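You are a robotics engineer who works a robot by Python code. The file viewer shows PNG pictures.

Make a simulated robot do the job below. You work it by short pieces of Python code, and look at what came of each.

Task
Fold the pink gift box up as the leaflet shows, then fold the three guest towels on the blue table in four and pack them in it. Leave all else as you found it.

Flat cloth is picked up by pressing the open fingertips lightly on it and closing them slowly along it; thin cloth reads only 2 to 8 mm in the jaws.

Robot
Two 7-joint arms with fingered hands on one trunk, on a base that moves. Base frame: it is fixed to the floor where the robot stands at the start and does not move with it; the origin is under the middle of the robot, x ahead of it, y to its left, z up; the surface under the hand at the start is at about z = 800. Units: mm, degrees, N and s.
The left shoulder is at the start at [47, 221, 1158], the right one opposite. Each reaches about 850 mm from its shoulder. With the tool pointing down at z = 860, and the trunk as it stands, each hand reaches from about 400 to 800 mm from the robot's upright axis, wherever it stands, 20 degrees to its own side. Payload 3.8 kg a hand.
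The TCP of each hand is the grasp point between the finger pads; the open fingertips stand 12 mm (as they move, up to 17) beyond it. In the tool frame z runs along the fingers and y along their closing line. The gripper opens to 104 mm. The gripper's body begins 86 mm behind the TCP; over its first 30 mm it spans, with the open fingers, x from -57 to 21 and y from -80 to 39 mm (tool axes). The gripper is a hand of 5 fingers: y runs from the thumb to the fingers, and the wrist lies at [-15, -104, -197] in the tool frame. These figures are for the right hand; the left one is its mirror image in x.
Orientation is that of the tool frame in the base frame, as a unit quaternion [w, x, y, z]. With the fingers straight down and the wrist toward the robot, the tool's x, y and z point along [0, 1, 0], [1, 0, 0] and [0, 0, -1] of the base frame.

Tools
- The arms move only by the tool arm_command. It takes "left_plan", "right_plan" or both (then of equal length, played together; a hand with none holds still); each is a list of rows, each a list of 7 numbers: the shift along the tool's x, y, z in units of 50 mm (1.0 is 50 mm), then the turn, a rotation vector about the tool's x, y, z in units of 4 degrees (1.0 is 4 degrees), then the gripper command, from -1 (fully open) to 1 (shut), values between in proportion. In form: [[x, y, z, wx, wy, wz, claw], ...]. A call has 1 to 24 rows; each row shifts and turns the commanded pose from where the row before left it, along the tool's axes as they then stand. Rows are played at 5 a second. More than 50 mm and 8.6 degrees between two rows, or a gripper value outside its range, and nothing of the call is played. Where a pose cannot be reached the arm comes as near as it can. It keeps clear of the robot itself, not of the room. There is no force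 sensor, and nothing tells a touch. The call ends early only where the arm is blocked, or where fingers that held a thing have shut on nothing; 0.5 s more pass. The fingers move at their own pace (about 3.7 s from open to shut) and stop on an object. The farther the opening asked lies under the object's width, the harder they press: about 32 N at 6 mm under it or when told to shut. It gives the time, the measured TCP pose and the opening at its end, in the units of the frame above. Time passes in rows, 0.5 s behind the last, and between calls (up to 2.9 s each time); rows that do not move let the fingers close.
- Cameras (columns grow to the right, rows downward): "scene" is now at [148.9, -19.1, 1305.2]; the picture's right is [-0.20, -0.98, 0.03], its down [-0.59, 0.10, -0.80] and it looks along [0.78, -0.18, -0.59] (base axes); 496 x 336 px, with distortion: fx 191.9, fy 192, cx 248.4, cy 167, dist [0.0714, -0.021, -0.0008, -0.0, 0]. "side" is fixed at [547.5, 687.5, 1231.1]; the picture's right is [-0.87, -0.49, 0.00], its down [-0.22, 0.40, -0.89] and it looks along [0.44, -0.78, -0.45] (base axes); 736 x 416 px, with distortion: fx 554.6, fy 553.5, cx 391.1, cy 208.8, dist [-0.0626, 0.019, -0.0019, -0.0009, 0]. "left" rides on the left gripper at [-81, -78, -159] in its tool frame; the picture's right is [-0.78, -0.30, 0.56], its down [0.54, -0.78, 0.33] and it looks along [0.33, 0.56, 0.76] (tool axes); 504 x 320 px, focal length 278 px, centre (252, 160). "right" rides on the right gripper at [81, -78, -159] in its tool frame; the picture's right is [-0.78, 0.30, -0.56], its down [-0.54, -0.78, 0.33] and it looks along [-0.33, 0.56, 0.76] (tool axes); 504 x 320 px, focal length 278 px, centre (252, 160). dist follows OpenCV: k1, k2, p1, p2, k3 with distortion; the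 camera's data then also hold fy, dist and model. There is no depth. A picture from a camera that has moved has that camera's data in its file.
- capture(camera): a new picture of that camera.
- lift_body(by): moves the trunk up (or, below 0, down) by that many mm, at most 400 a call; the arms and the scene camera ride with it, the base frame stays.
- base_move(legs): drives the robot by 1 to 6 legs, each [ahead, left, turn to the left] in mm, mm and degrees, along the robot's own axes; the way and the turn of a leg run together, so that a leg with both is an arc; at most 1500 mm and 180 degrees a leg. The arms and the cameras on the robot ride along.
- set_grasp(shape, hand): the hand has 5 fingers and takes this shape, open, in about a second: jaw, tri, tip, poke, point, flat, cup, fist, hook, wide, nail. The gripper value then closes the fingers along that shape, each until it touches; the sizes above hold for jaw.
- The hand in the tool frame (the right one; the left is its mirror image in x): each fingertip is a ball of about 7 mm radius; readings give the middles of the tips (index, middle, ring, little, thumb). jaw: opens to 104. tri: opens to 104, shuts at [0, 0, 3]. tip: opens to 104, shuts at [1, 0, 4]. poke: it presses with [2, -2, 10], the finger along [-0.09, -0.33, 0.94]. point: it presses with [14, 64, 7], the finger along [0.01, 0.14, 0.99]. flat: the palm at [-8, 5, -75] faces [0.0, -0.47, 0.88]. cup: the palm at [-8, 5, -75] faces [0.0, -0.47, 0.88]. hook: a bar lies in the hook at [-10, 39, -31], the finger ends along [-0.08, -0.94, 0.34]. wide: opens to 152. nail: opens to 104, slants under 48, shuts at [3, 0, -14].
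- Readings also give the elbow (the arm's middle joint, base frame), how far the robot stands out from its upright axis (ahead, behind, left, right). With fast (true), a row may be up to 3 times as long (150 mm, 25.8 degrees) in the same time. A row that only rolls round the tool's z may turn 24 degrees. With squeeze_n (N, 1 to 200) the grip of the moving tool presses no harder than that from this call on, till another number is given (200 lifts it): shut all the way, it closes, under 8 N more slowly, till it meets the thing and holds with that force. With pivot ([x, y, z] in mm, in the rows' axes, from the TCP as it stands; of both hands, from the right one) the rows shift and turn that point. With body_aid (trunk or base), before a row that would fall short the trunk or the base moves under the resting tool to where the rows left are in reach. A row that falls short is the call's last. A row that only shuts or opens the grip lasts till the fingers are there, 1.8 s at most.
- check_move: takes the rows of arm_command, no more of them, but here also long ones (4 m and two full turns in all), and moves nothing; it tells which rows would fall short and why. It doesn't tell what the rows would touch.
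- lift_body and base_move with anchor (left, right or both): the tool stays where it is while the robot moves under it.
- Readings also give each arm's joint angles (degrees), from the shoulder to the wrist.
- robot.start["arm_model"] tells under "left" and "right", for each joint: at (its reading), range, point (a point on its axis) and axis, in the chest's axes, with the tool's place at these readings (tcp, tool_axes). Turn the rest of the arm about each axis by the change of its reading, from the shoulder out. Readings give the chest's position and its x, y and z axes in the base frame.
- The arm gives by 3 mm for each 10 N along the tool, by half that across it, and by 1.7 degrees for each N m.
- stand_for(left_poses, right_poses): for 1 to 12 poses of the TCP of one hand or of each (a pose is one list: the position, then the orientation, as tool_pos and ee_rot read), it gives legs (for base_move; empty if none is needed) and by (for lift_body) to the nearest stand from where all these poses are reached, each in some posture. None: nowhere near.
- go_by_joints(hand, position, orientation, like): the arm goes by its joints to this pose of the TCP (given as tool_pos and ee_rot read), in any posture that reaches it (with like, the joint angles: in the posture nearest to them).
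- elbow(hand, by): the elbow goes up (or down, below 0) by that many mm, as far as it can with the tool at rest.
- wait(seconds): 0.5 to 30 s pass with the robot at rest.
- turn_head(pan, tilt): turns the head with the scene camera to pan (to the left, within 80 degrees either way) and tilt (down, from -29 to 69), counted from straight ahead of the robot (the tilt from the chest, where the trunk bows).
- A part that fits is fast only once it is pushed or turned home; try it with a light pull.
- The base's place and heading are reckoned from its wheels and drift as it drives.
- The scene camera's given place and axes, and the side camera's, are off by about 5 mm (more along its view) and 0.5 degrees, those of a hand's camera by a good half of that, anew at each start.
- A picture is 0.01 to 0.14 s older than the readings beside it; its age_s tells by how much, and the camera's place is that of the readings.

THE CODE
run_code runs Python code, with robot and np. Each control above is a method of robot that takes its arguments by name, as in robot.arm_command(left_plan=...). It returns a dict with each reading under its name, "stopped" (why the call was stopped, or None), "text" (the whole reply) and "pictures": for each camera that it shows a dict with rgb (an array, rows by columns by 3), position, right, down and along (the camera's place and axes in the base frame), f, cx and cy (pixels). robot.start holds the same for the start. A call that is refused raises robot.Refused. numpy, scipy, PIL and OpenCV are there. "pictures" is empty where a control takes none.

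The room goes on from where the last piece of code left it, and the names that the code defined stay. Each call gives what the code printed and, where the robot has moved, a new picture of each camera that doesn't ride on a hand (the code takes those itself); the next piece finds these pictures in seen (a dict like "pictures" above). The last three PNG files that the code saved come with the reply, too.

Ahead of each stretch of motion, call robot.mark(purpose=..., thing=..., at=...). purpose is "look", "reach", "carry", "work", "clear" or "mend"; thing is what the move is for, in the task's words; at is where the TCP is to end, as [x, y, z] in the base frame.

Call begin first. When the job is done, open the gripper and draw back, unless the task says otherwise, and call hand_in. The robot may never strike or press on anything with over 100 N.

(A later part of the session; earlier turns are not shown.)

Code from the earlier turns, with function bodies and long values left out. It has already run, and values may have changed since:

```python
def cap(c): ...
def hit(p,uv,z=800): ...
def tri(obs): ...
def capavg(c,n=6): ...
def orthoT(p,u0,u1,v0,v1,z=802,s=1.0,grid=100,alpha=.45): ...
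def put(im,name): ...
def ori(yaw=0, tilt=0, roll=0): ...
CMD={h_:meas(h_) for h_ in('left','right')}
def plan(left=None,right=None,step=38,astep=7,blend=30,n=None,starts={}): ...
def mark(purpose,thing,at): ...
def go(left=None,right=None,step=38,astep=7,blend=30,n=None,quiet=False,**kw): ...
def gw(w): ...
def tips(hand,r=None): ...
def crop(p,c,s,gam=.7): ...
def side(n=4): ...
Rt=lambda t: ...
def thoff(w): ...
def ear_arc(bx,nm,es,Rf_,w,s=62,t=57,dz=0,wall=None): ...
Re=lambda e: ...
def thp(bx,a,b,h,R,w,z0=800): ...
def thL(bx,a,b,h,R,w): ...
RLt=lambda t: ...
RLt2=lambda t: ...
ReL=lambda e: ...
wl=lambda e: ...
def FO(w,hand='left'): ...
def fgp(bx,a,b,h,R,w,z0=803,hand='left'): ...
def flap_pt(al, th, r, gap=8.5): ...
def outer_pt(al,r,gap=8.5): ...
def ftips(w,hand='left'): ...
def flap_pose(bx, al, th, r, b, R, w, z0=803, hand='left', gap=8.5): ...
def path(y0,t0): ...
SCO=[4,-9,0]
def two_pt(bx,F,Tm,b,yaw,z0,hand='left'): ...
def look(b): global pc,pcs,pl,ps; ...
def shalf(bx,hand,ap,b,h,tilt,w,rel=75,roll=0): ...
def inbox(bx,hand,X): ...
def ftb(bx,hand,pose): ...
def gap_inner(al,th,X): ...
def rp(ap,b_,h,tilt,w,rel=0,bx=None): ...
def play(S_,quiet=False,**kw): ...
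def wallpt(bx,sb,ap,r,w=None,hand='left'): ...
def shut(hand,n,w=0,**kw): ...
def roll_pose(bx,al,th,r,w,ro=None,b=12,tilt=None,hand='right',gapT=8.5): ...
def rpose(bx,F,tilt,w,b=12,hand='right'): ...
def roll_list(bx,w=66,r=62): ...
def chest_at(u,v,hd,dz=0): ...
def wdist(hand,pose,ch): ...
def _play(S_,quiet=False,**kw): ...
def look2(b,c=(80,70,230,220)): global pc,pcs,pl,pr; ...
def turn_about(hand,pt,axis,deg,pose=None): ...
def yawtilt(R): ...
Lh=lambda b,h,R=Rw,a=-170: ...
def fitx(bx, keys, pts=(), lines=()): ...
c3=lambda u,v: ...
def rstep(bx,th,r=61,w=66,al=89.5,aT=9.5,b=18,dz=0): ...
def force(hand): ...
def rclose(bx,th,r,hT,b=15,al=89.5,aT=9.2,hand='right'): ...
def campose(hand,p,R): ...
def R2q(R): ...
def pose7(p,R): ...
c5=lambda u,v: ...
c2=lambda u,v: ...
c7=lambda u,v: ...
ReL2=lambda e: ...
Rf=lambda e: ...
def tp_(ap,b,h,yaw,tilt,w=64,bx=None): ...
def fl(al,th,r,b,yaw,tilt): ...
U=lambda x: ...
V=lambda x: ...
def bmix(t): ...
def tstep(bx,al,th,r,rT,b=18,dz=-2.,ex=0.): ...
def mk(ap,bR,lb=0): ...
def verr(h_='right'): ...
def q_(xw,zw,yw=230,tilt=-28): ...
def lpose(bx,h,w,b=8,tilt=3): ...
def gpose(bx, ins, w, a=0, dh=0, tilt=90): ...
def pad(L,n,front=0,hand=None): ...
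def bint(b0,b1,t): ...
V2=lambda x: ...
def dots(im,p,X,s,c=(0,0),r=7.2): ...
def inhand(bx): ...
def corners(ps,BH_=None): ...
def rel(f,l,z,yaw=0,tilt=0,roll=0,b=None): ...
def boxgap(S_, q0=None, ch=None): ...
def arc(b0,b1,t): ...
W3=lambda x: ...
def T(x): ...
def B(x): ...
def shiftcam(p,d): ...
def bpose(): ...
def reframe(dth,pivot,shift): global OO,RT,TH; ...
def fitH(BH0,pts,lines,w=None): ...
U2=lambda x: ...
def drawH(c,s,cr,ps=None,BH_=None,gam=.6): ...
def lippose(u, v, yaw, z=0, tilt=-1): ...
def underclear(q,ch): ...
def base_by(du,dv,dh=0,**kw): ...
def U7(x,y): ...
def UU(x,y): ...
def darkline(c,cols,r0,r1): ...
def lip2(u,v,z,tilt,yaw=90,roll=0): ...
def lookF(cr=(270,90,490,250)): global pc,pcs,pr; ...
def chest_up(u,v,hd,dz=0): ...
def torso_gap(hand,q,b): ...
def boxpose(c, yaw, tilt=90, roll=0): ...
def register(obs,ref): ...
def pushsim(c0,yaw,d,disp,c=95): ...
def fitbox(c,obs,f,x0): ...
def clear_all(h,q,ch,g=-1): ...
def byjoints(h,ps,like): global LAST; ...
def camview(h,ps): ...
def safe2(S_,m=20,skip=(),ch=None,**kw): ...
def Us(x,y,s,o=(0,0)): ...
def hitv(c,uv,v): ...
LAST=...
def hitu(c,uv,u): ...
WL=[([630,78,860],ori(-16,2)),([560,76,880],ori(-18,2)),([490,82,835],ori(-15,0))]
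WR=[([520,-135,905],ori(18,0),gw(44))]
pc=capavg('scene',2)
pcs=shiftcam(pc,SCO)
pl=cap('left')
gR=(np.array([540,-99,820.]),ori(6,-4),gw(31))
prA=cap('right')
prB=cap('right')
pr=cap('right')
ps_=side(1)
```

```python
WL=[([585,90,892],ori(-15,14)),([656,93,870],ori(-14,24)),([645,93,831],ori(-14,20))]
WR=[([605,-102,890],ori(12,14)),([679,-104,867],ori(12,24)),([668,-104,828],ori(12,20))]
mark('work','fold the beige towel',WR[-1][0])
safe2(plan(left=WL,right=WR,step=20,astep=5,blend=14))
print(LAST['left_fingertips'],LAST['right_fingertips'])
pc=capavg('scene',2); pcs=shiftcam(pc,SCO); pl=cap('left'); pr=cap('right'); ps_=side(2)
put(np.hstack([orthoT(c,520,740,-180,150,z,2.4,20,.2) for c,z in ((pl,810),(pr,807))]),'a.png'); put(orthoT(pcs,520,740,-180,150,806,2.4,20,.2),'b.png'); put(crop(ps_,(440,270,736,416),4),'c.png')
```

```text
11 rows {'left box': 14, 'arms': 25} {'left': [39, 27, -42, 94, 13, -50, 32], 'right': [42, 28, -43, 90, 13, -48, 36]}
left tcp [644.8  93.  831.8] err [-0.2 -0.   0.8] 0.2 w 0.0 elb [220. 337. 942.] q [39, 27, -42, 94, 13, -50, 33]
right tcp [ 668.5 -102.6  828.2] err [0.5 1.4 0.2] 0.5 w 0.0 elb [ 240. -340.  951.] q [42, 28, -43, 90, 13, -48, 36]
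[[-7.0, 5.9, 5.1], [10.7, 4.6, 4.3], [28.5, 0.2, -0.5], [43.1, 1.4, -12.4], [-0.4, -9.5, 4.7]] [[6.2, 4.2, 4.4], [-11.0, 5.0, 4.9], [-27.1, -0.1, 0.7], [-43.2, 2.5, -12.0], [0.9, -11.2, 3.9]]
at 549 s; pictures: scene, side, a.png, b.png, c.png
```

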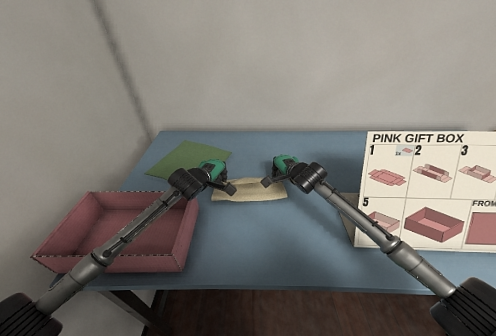

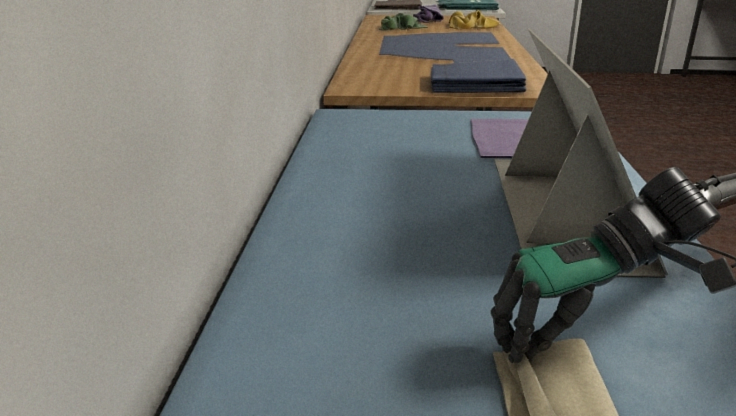

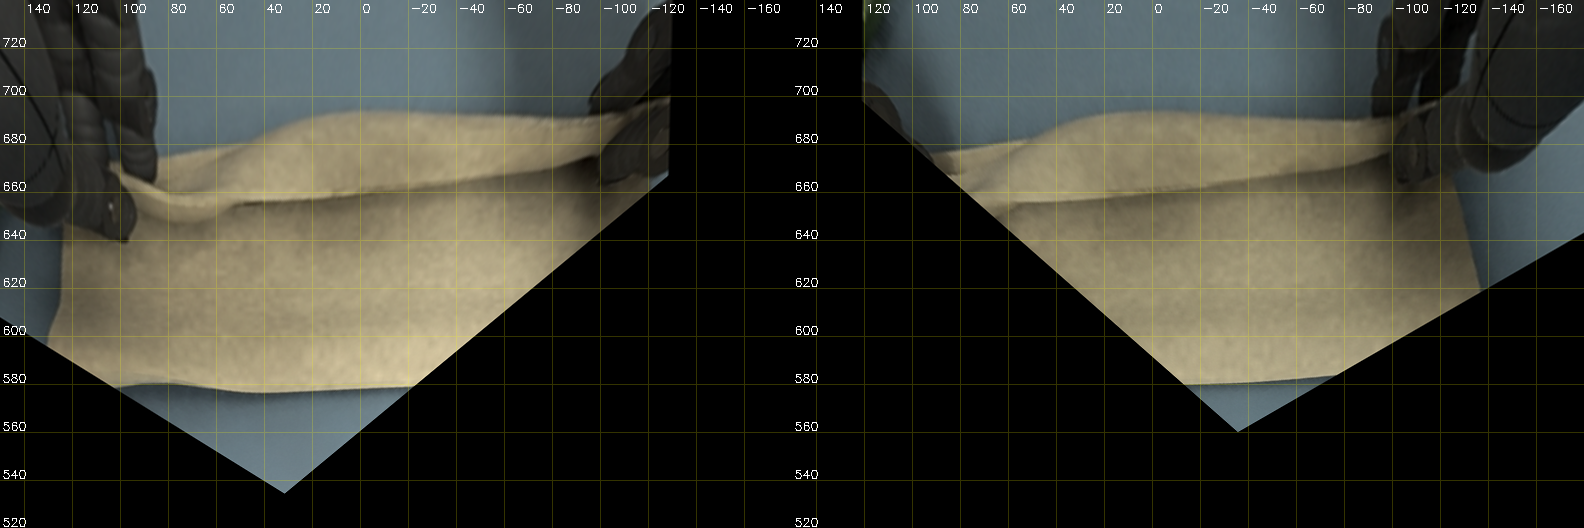

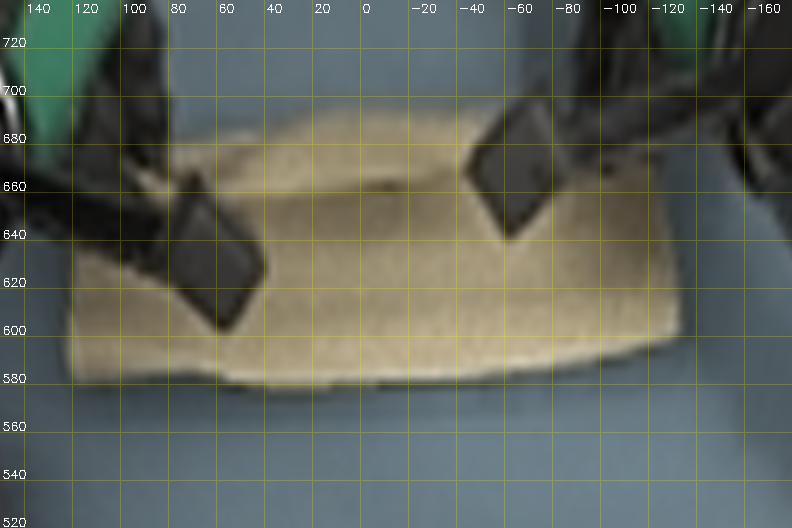

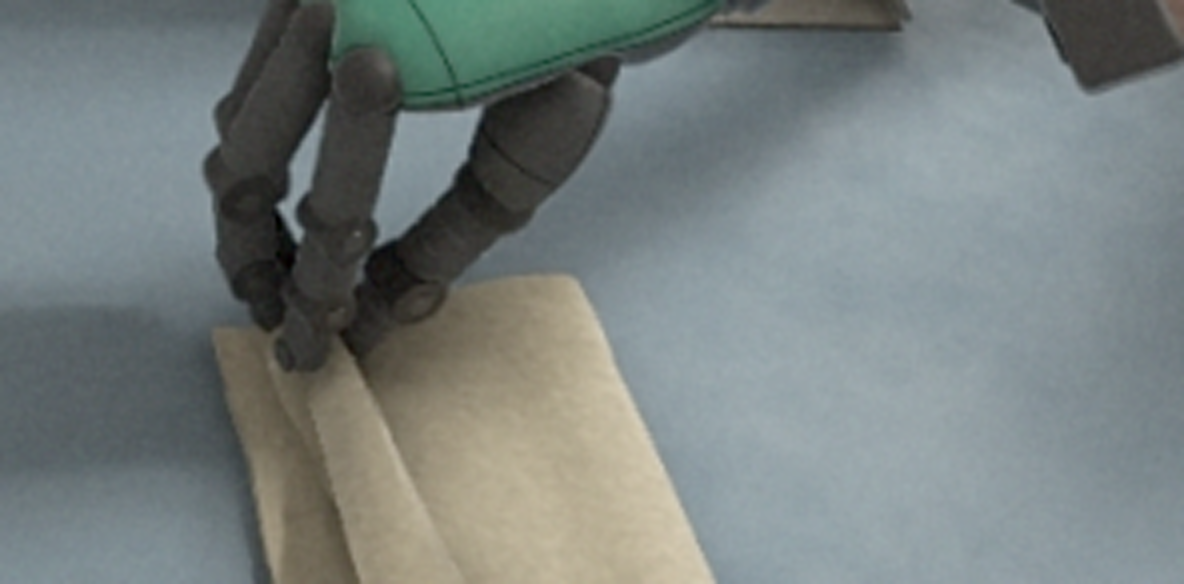

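```python
WL=[([636,94,848],ori(-14,12)),([628,94,828],ori(-14,4))]
WR=[([655,-105,846],ori(12,12)),([646,-105,825],ori(12,4))]
safe2(plan(left=WL,right=WR,step=12,astep=4,blend=6),quiet=True)
pl0=cap('left'); pr0=cap('right')
pL,RL=CMD['left'][:2]; pR,RR=CMD['right'][:2]
mark('clear','beige towel',pR+[0,0,100])
play({'left':[(pL,RL,gw(40))]*2,'right':[(pR,RR,gw(40))]*2},quiet=True)
safe2(plan(left=[(pL+[0,0,35],RL),([610,120,940],ori(-40,0),gw(55))],right=[(pR+[0,0,35],RR),([580,-150,990],ori(20,8),gw(44))],step=30))
pc=capavg('scene',4); pcs=shiftcam(pc,SCO); pl=cap('left'); pr=cap('right'); ps_=side(2)
put(np.hstack([orthoT(c,520,740,-180,150,z,2.4,20,.2) for c,z in ((pl,811),(pr,808))]),'a.png'); put(orthoT(pcs,520,740,-180,150,806,2.4,20,.2),'b.png'); put(crop(ps_,(440,270,736,416),4),'c.png')
```

```text
6 rows {'left box': 28, 'arms': 35} {'left': [47, 25, -44, 89, 26, -66, 26], 'right': [49, 26, -45, 86, 27, -65, 29]}


8 rows {'left box': 43, 'arms': 35} {'left': [58, 30, -37, 91, 56, -78, -5], 'right': [51, 41, -32, 113, 45, -80, 23]}
left tcp [610.3 120.2 940.2] err [0.3 0.2 0.2] 0.2 w 54.0 elb [ 278.  355. 1013.] q [59, 30, -38, 90, 57, -79, -4]
right tcp [ 580.9 -150.1  989.4] err [ 0.9 -0.1 -0.6] 0.2 w 43.6 elb [ 249. -403. 1012.] q [52, 41, -32, 112, 46, -80, 23]
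at 554 s; pictures: scene, side, a.png, b.png, c.png
```

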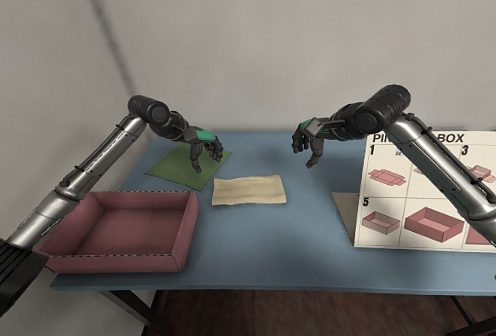

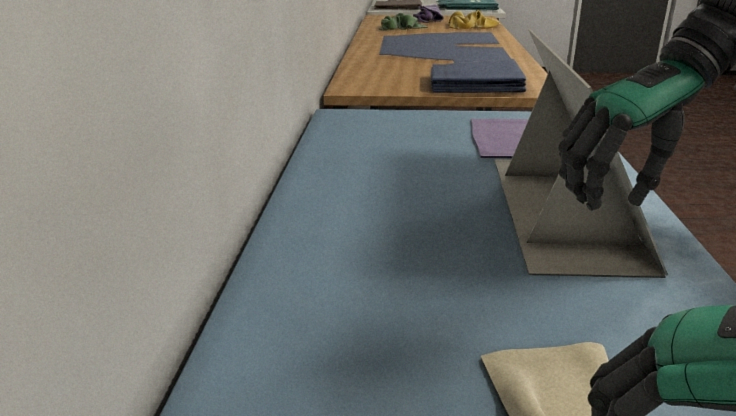

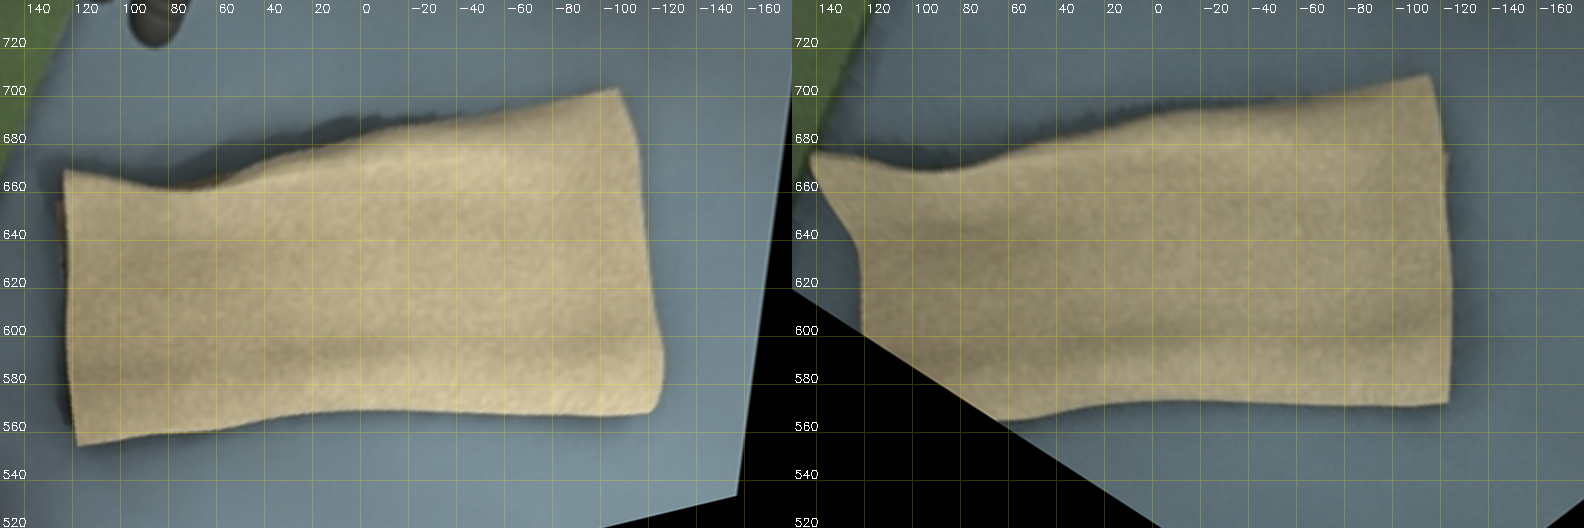

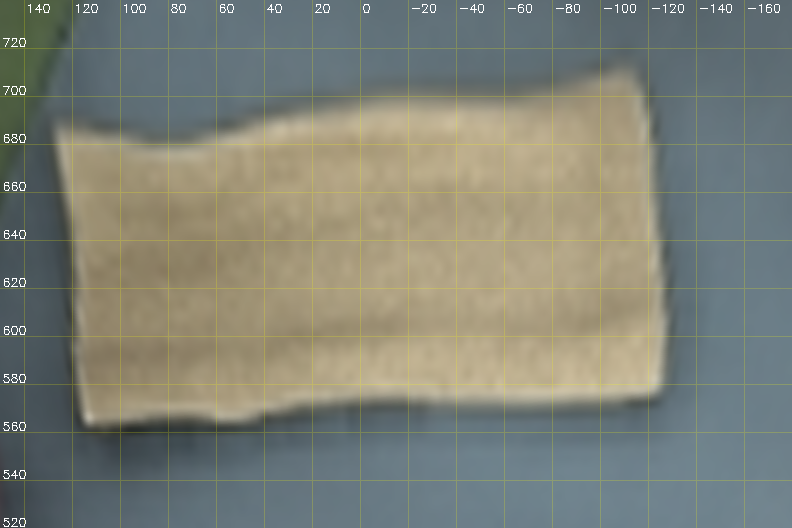

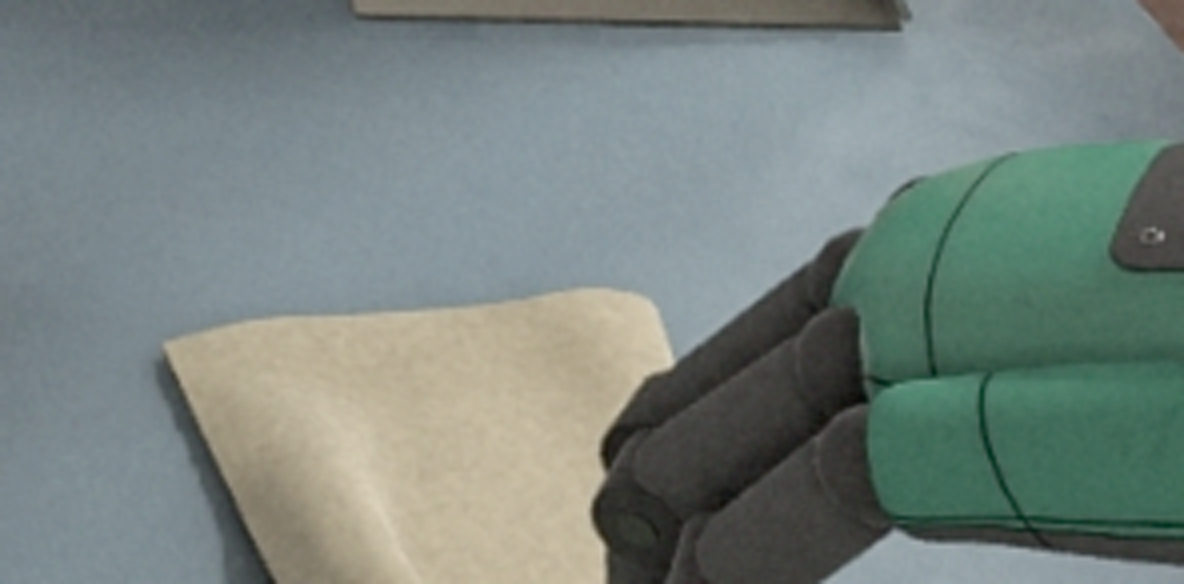

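```python
pl=capavg('left',4); pr=capavg('right',4); ps_=side(6)
put(crop(pl,(220,30,504,300),5,.7),'a.png'); put(crop(pr,(0,0,330,260),4,.7),'b.png'); put(crop(ps_,(450,320,620,416),8),'c.png')
```

```text
at 554 s; pictures: a.png, b.png, c.png
```

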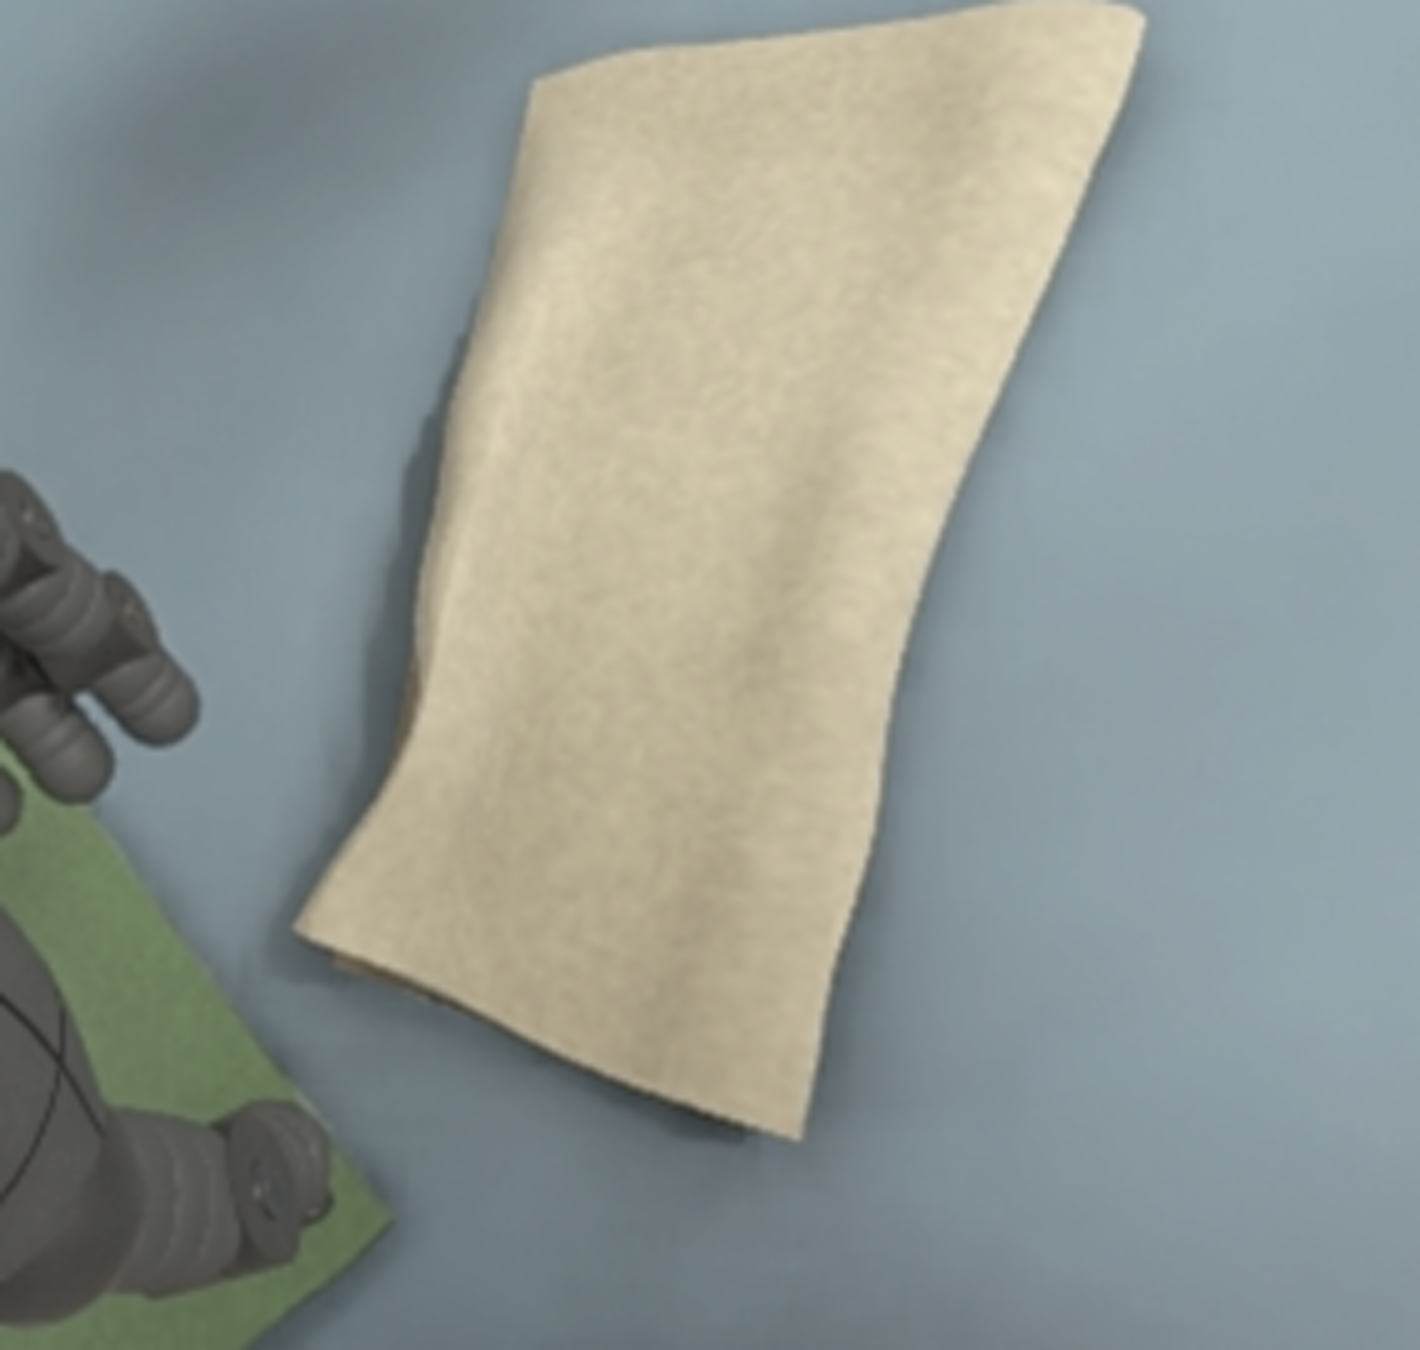

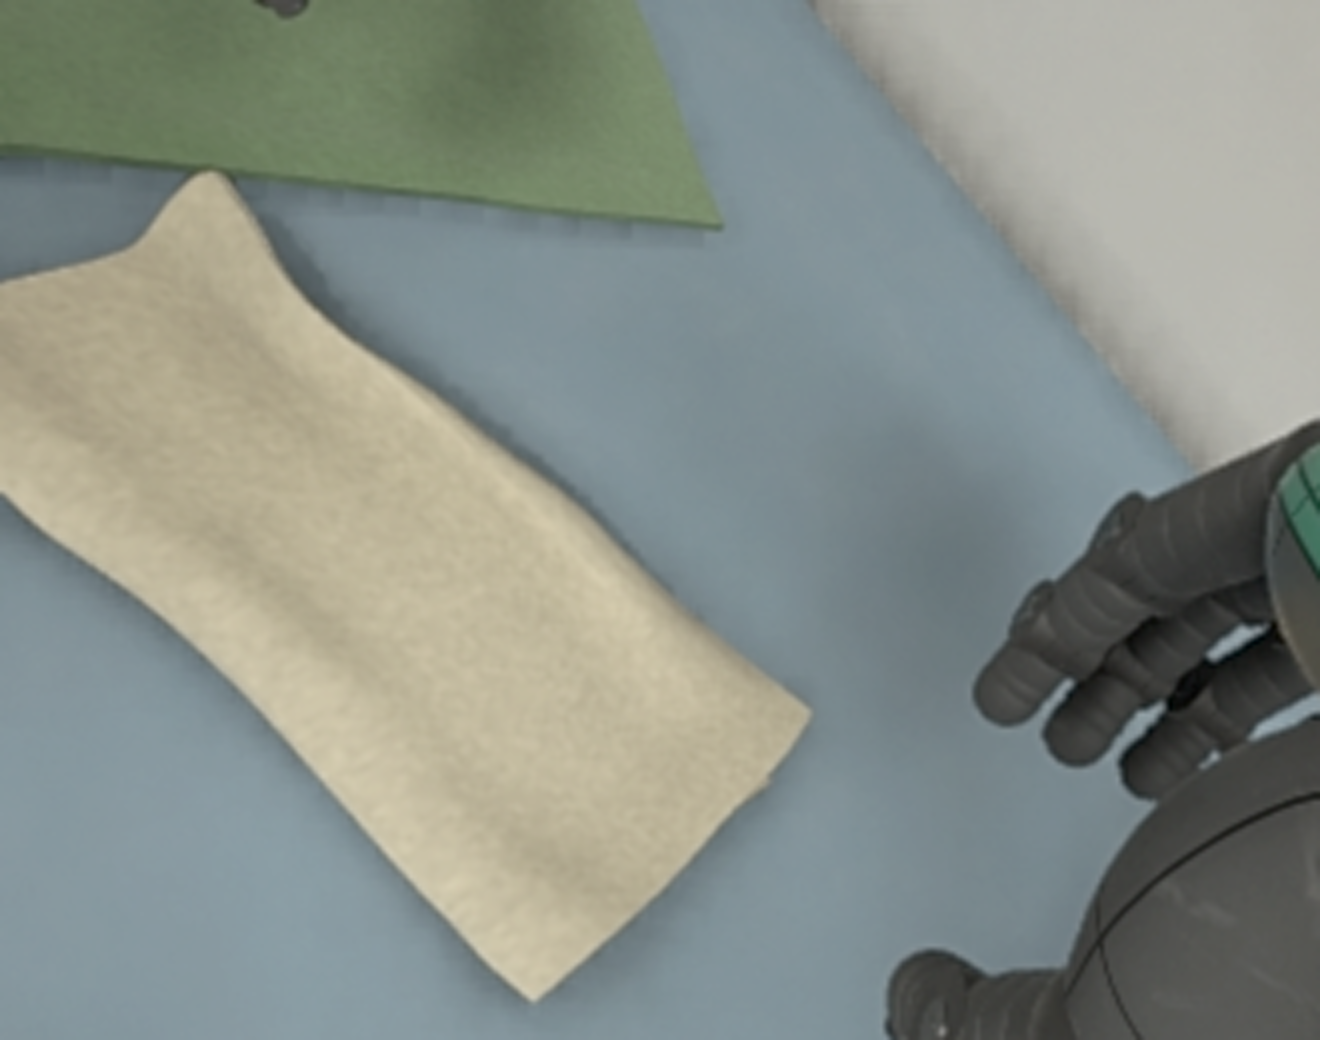

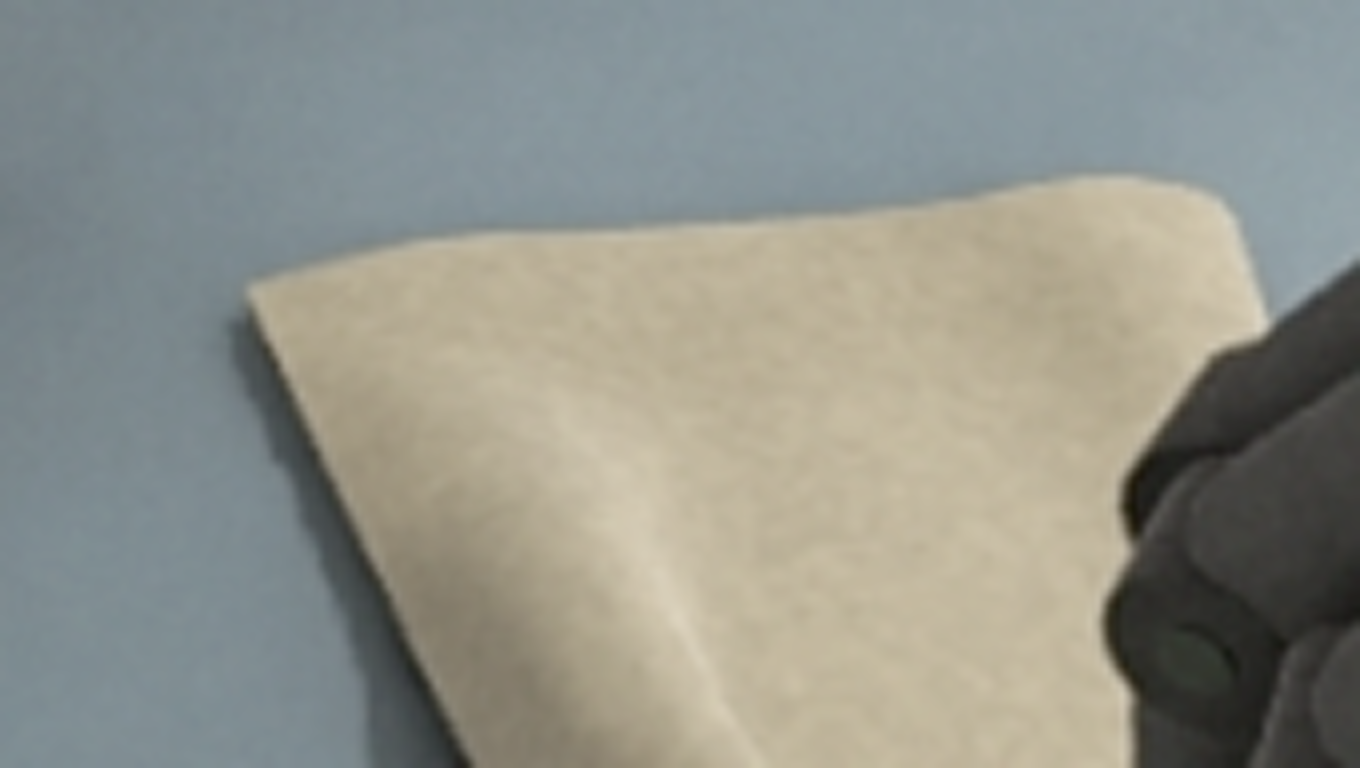

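```python
o=(220,30)
X,e=tri([(pl,Us(294,932,5,o)),(pr,Us(208,170,4))]); print('top left',T(X).round(1),e)
X,e=tri([(pl,Us(533,80,5,o)),(pr,Us(812,712,4))]); print('top right',T(X).round(1),e)
print('low left',T(hit(pl,Us(335,968,5,o),806)).round(1),'low right',T(hit(pr,Us(771,783,4),803)).round(1))
print('low edge',T(hit(pl,[Us(395,755,5,o),Us(412,665,5,o)],807)).round(1))
for z in (808,815,822): print(z,'fold',T(hit(pl,Us(803,1140,5,o),z)).round(1),T(hit(pr,Us(534,1002,4),z)).round(1))
for a in ((360,815),(415,735),(416,620),(450,410),(490,260)):
    print(a,[T(hit(pl,Us(*a,5,o),z)).round()[:2].tolist() for z in (810,820,830)])
for a in ((270,255),(330,320),(450,405),(590,510),(700,625)):
    print(a,[T(hit(pr,Us(*a,4),z)).round()[:2].tolist() for z in (808,818,828)])
```

```text
top left [655.9 122.7 834.5] [0.9, 0.9]
top right [ 712.5 -115.5  801.1] [1.5, 1.5]
low left [657.8 127.5 806. ] low right [ 679.3 -124.4  803. ]
low edge [[664.6  76.  807. ]
 [669.9  53.9 807. ]]
808 fold [554.3 117.6 808. ] [ 572.7 -123.5  808. ]
815 fold [553.  117.4 815. ] [ 570.3 -123.2  815. ]
822 fold [551.7 117.2 822. ] [ 567.9 -122.9  822. ]
(360, 815) [[665.0, 93.0], [660.0, 93.0], [654.0, 94.0]]
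(415, 735) [[660.0, 70.0], [655.0, 72.0], [649.0, 73.0]]
(416, 620) [[672.0, 44.0], [666.0, 46.0], [660.0, 48.0]]
(450, 410) [[687.0, -11.0], [681.0, -7.0], [674.0, -3.0]]
(490, 260) [[694.0, -54.0], [687.0, -48.0], [681.0, -43.0]]
(270, 255) [[670.0, 110.0], [664.0, 103.0], [657.0, 96.0]]
(330, 320) [[670.0, 83.0], [664.0, 77.0], [657.0, 71.0]]
(450, 405) [[682.0, 42.0], [676.0, 37.0], [669.0, 33.0]]
(590, 510) [[696.0, -12.0], [689.0, -15.0], [682.0, -18.0]]
(700, 625) [[698.0, -66.0], [691.0, -67.0], [684.0, -69.0]]
at 554 s; pictures: none, as the robot has not moved
```

```python
gL=(np.array([650,100,822.5]),ori(-12,0),gw(31)); gR=(np.array([681,-92,819.]),ori(12,-9),gw(31))
up=lambda g,d:(g[0]+[0,0,d],g[1],g[2])
mark('mend','beige towel: even up the first fold',gR[0])
S=plan(left=[up(gL,50),up(gL,22)],right=[up(gR,55),up(gR,22)],step=30)
S2=plan(left=[gL],right=[gR],step=10,starts={h:S[h][-1] for h in S})
safe2({h:S[h]+S2[h] for h in S}); print(tips('left'),tips('right')); plA=cap('left'); prA=cap('right')
play({'left':[(gL[0],gL[1],1.)]*2,'right':[(gR[0],gR[1],1.)]*2},squeeze_n=9); print(LAST['left_fingertips'],LAST['right_fingertips']); plB=cap('left'); prB=cap('right')
_play(plan(left=[(gL[0]+[-14,0,24],ori(-14,3))],right=[(gR[0]+[-14,0,26],ori(14,0))],step=12)); print(LAST['left_fingertips'],LAST['right_fingertips'])
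pr=cap('right'); pl=cap('left'); ps_=side(1)
put(np.vstack([np.hstack([crop(c,(180,130,380,300),3,.7) for c in (plA,plB,pl)]),np.hstack([crop(c,(130,130,330,300),3,.7) for c in (prA,prB,pr)])]),'a.png'); put(crop(ps_,(440,270,706,416),5),'b.png')
```

```text
11 rows {'left box': 53, 'arms': 37} {'left': [53, 21, -45, 79, 29, -67, 25], 'right': [63, 14, -47, 59, 36, -70, 19]}
left tcp [650.1 100.  822.9] err [0.1 0.  0.4] 0.1 w 30.8 elb [273. 308. 975.] q [52, 21, -44, 80, 29, -68, 25]
right tcp [682.  -90.9 819.2] err [1.  1.1 0.2] 0.3 w 29.5 elb [ 319. -265. 1013.] q [63, 13, -46, 58, 35, -70, 18]
[[671.   89.7 818.7]
 [674.7 106.4 819.4]
 [678.5 121.3 823.1]
 [683.2 137.1 834.7]
 [627.5 105.3 819.5]] [[ 701.7  -81.5  812.1]
 [ 705.7  -97.7  811.2]
 [ 710.8 -112.   815.6]
 [ 717.1 -127.1  827.1]
 [ 659.8  -95.5  819.4]]
left tcp [650.1 100.2 823.8] err [0.1 0.2 1.3] 0.1 w 0.0 elb [273. 308. 976.] q [52, 21, -44, 80, 29, -68, 25]
right tcp [681.  -90.7 819.5] err [-0.   1.3  0.5] 0.3 w 0.0 elb [ 319. -266. 1012.] q [63, 13, -46, 58, 35, -70, 18]
[[-7.0, 4.5, 4.1], [12.3, 3.5, 5.4], [29.1, -0.9, -0.2], [42.4, 1.0, -13.1], [0.5, -12.1, 5.5]] [[6.7, 3.9, 5.0], [-11.0, 3.9, 4.5], [-26.9, -0.2, 0.0], [-41.7, 1.7, -12.0], [-0.2, -10.1, 4.0]]
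left tcp [636.  100.  846.9] err [0.  0.  0.4] 0.4 w 0.0 elb [264. 327. 976.] q [51, 25, -44, 88, 30, -69, 26]
right tcp [667.2 -91.6 844.7] err [ 0.2  0.4 -0.3] 0.3 w 0.0 elb [ 296. -309.  994.] q [57, 22, -46, 77, 33, -68, 24]
[[-7.0, 4.5, 4.1], [11.5, 3.2, 4.9], [29.1, -0.9, -0.2], [42.4, 1.0, -13.1], [-0.9, -11.6, 4.9]] [[6.6, 4.3, 5.8], [-10.8, 4.7, 5.1], [-26.9, -0.2, 0.0], [-41.7, 1.7, -12.0], [-0.5, -8.7, 5.1]]
at 560 s; pictures: scene, side, a.png, b.png
```

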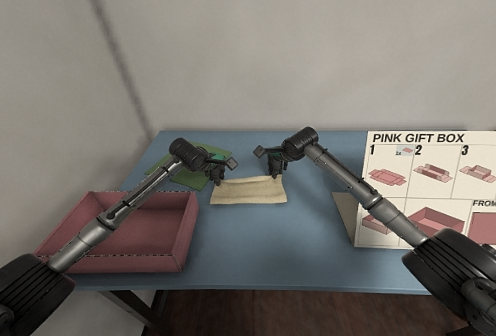

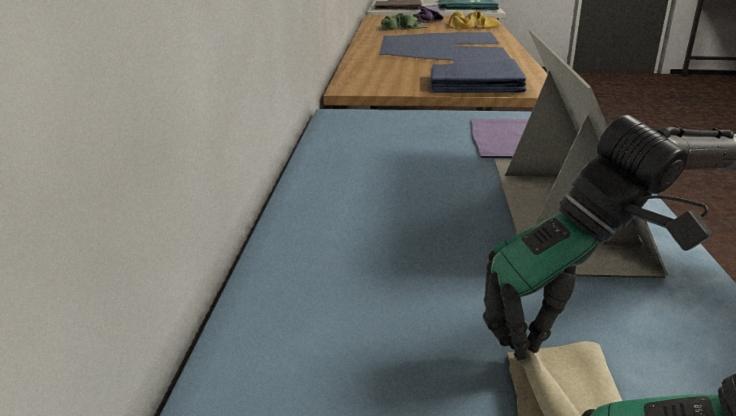

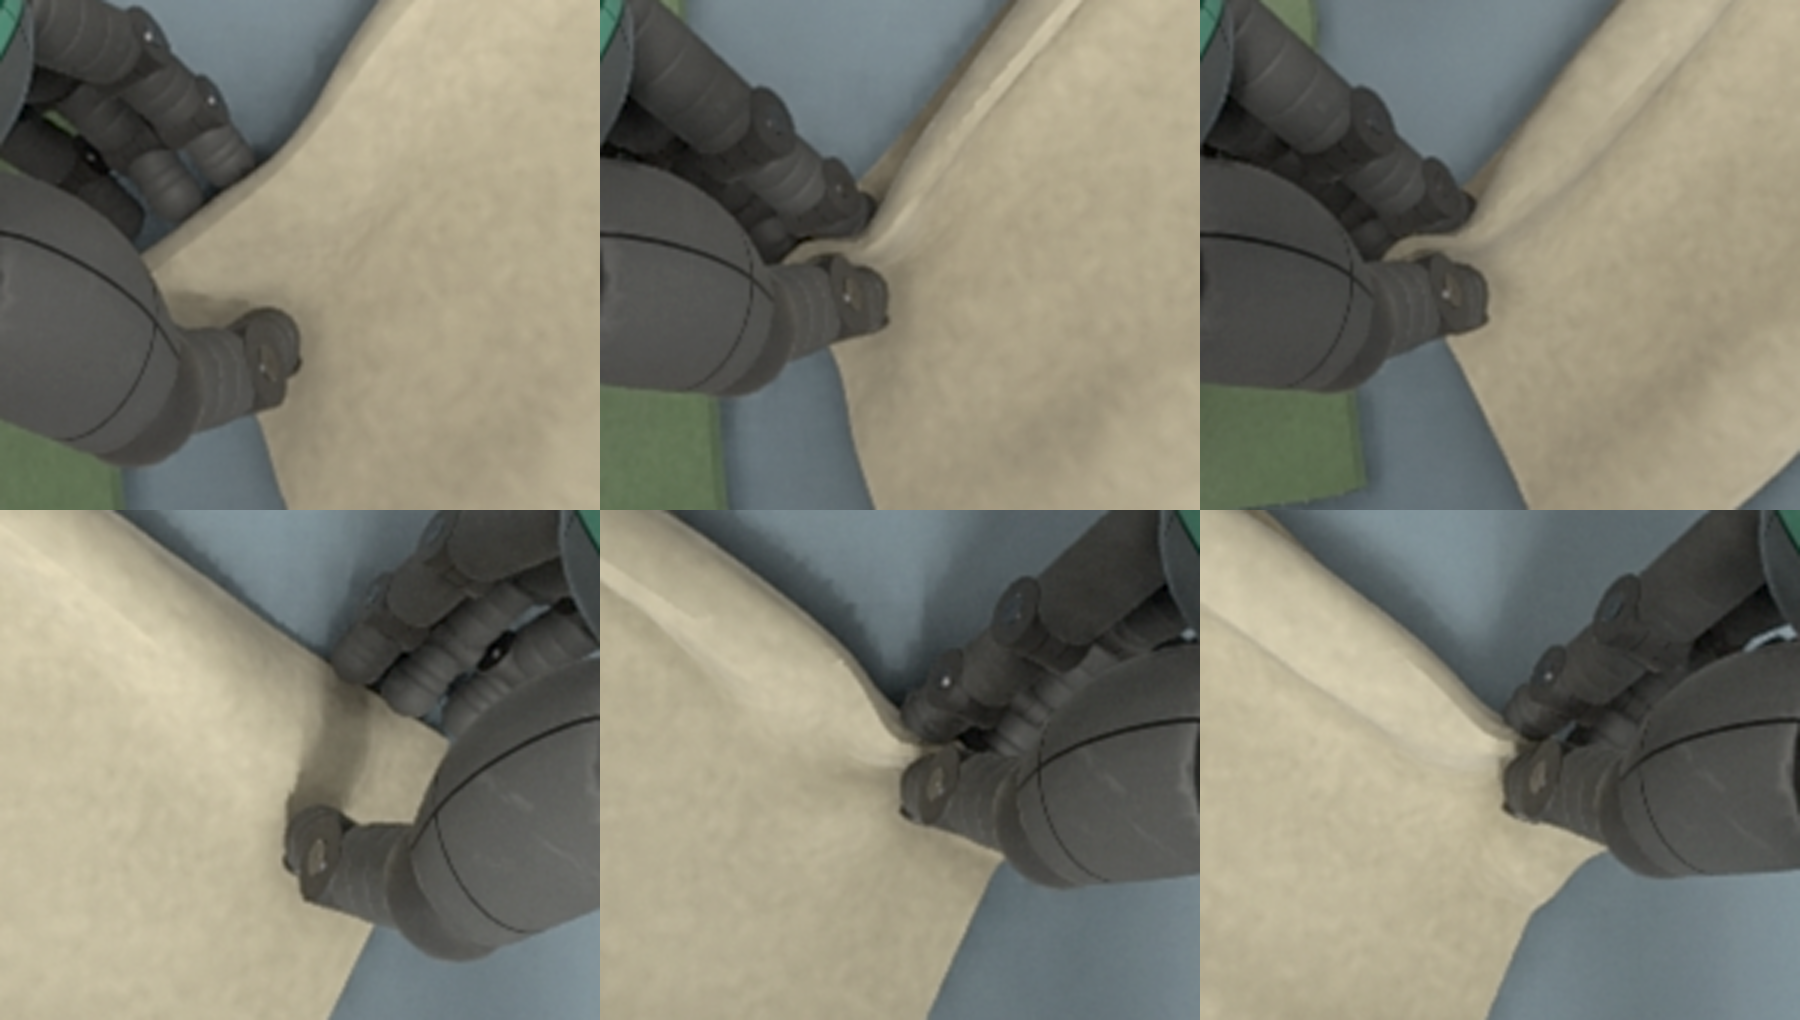

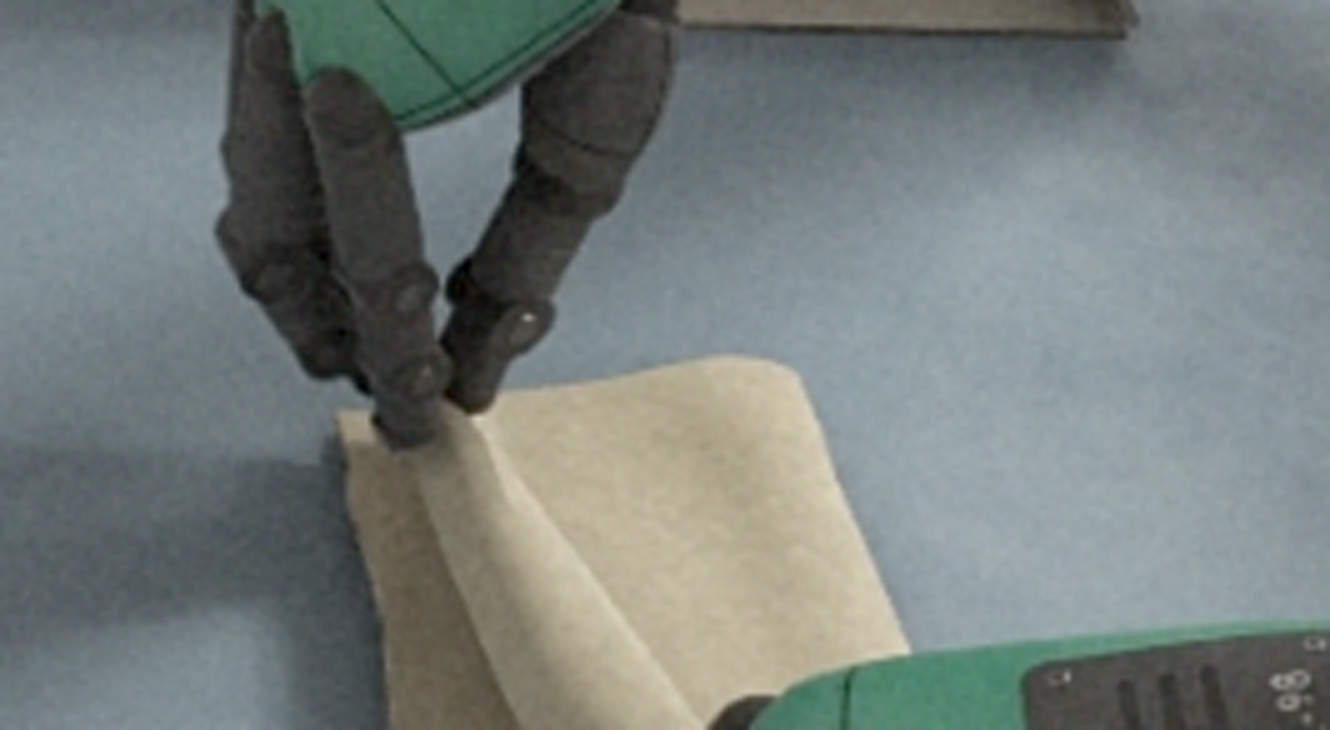

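```python
WL=[([602,99,872],ori(-14,2)),([548,97,876],ori(-14,2))]
WR=[([626,-94,872],ori(14,2)),([568,-96,875],ori(14,2))]
mark('mend','beige towel: even up the first fold',WR[-1][0])
safe2(plan(left=WL,right=WR,step=18,blend=20),quiet=True)
pc=capavg('scene',2); pcs=shiftcam(pc,SCO); pl=cap('left'); pr=cap('right'); ps_=side(1)
print(LAST['left_fingertips'],LAST['right_fingertips'])
put(np.hstack([orthoT(c,480,720,-180,150,z,2.4,20,.2) for c,z in ((pl,807),(pr,804))]),'a.png'); put(orthoT(pcs,480,720,-180,150,804,2.4,20,.2),'b.png'); put(crop(ps_,(440,270,736,416),4),'c.png')
```

```text
8 rows {'left box': 14, 'arms': 30} {'left': [44, 33, -43, 111, 29, -79, 34], 'right': [47, 34, -44, 108, 30, -78, 35]}

[[-7.2, 5.3, 5.3], [11.5, 3.2, 4.9], [29.1, -0.9, -0.2], [42.4, 1.0, -13.1], [0.1, -10.8, 4.5]] [[6.6, 4.3, 5.8], [-10.8, 4.7, 5.1], [-26.9, -0.2, 0.0], [-41.7, 1.7, -12.0], [-0.5, -8.7, 5.1]]
at 562 s; pictures: scene, side, a.png, b.png, c.png
```

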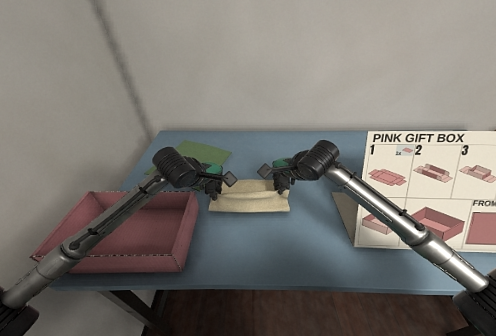

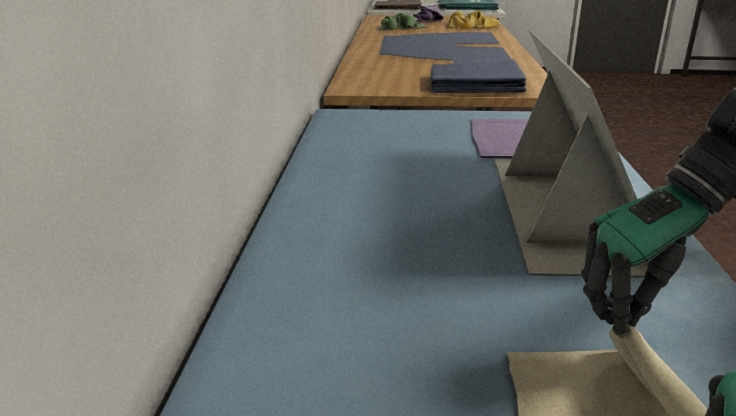

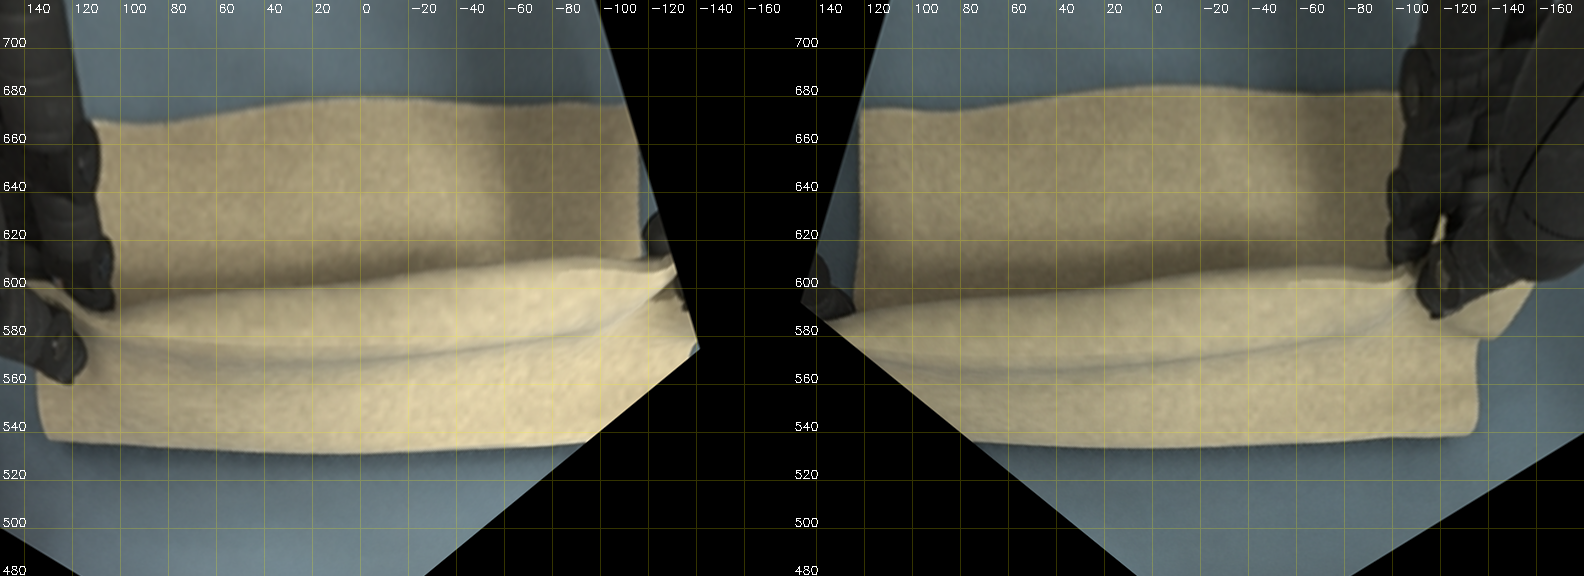

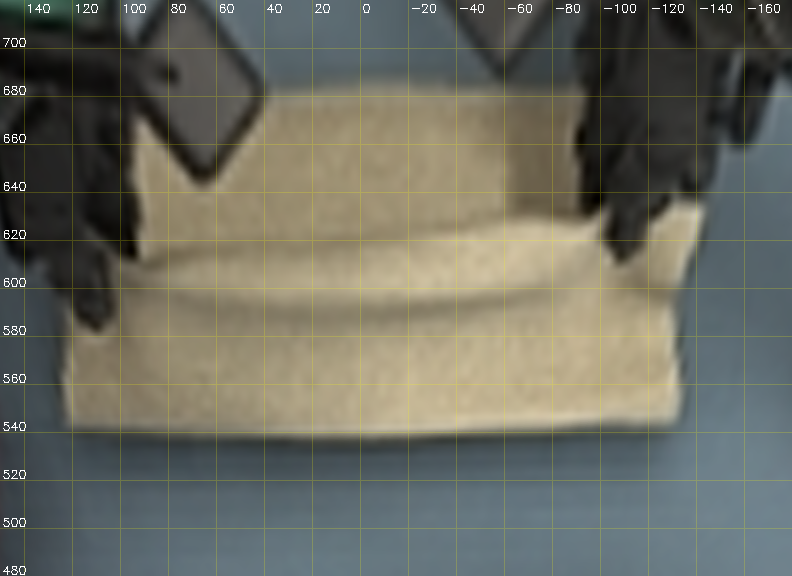

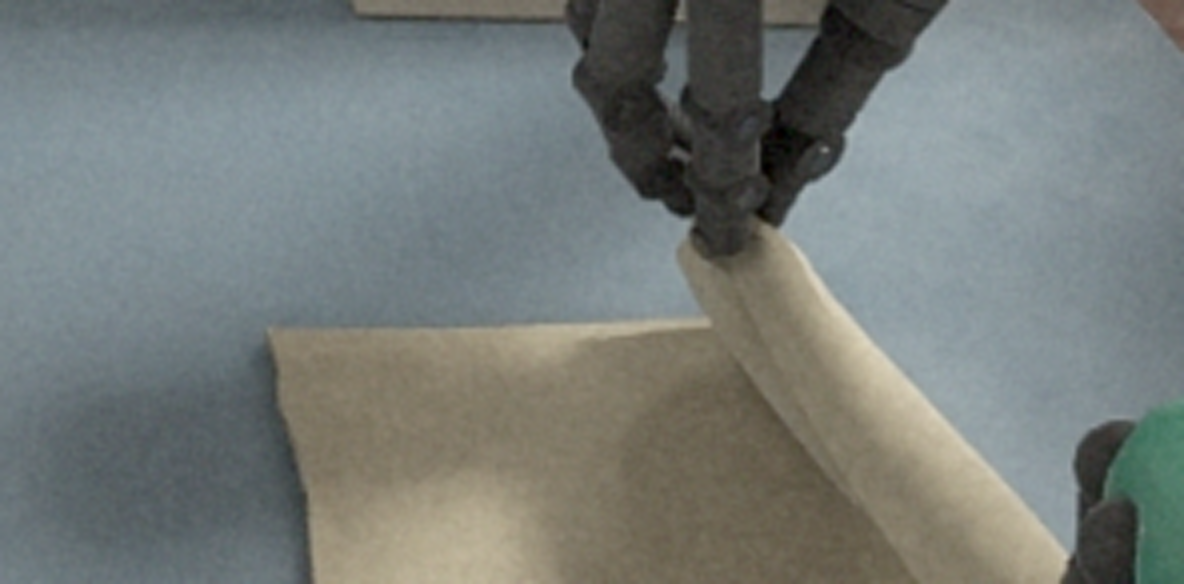

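```python
WL=[([585,97,868],ori(-14,16)),([622,96,846],ori(-12,26))]
WR=[([602,-96,866],ori(16,16)),([636,-97,843],ori(16,28))]
safe2(plan(left=WL,right=WR,step=18,astep=5,blend=20),skip=('box',) if False else ())
pc=capavg('scene',2); pcs=shiftcam(pc,SCO); pl=cap('left'); pr=cap('right'); ps_=side(1)
put(np.hstack([orthoT(c,500,720,-180,150,z,2.4,20,.2) for c,z in ((pl,810),(pr,807))]),'a.png'); put(orthoT(pcs,500,720,-180,150,807,2.4,20,.2),'b.png'); put(crop(ps_,(440,270,736,416),4),'c.png')
```

```text
7 rows {'left box': 19, 'arms': 34} {'left': [34, 31, -42, 103, 4, -48, 42], 'right': [35, 34, -42, 101, 6, -42, 41]}
left tcp [621.9  96.2 846.1] err [-0.1  0.2  0.1] 0.3 w 0.0 elb [195. 354. 935.] q [34, 31, -42, 103, 4, -49, 42]
right tcp [636.4 -96.3 842.7] err [ 0.4  0.7 -0.3] 0.5 w 0.0 elb [ 207. -368.  944.] q [35, 34, -43, 100, 7, -42, 40]
at 564 s; pictures: scene, side, a.png, b.png, c.png
```

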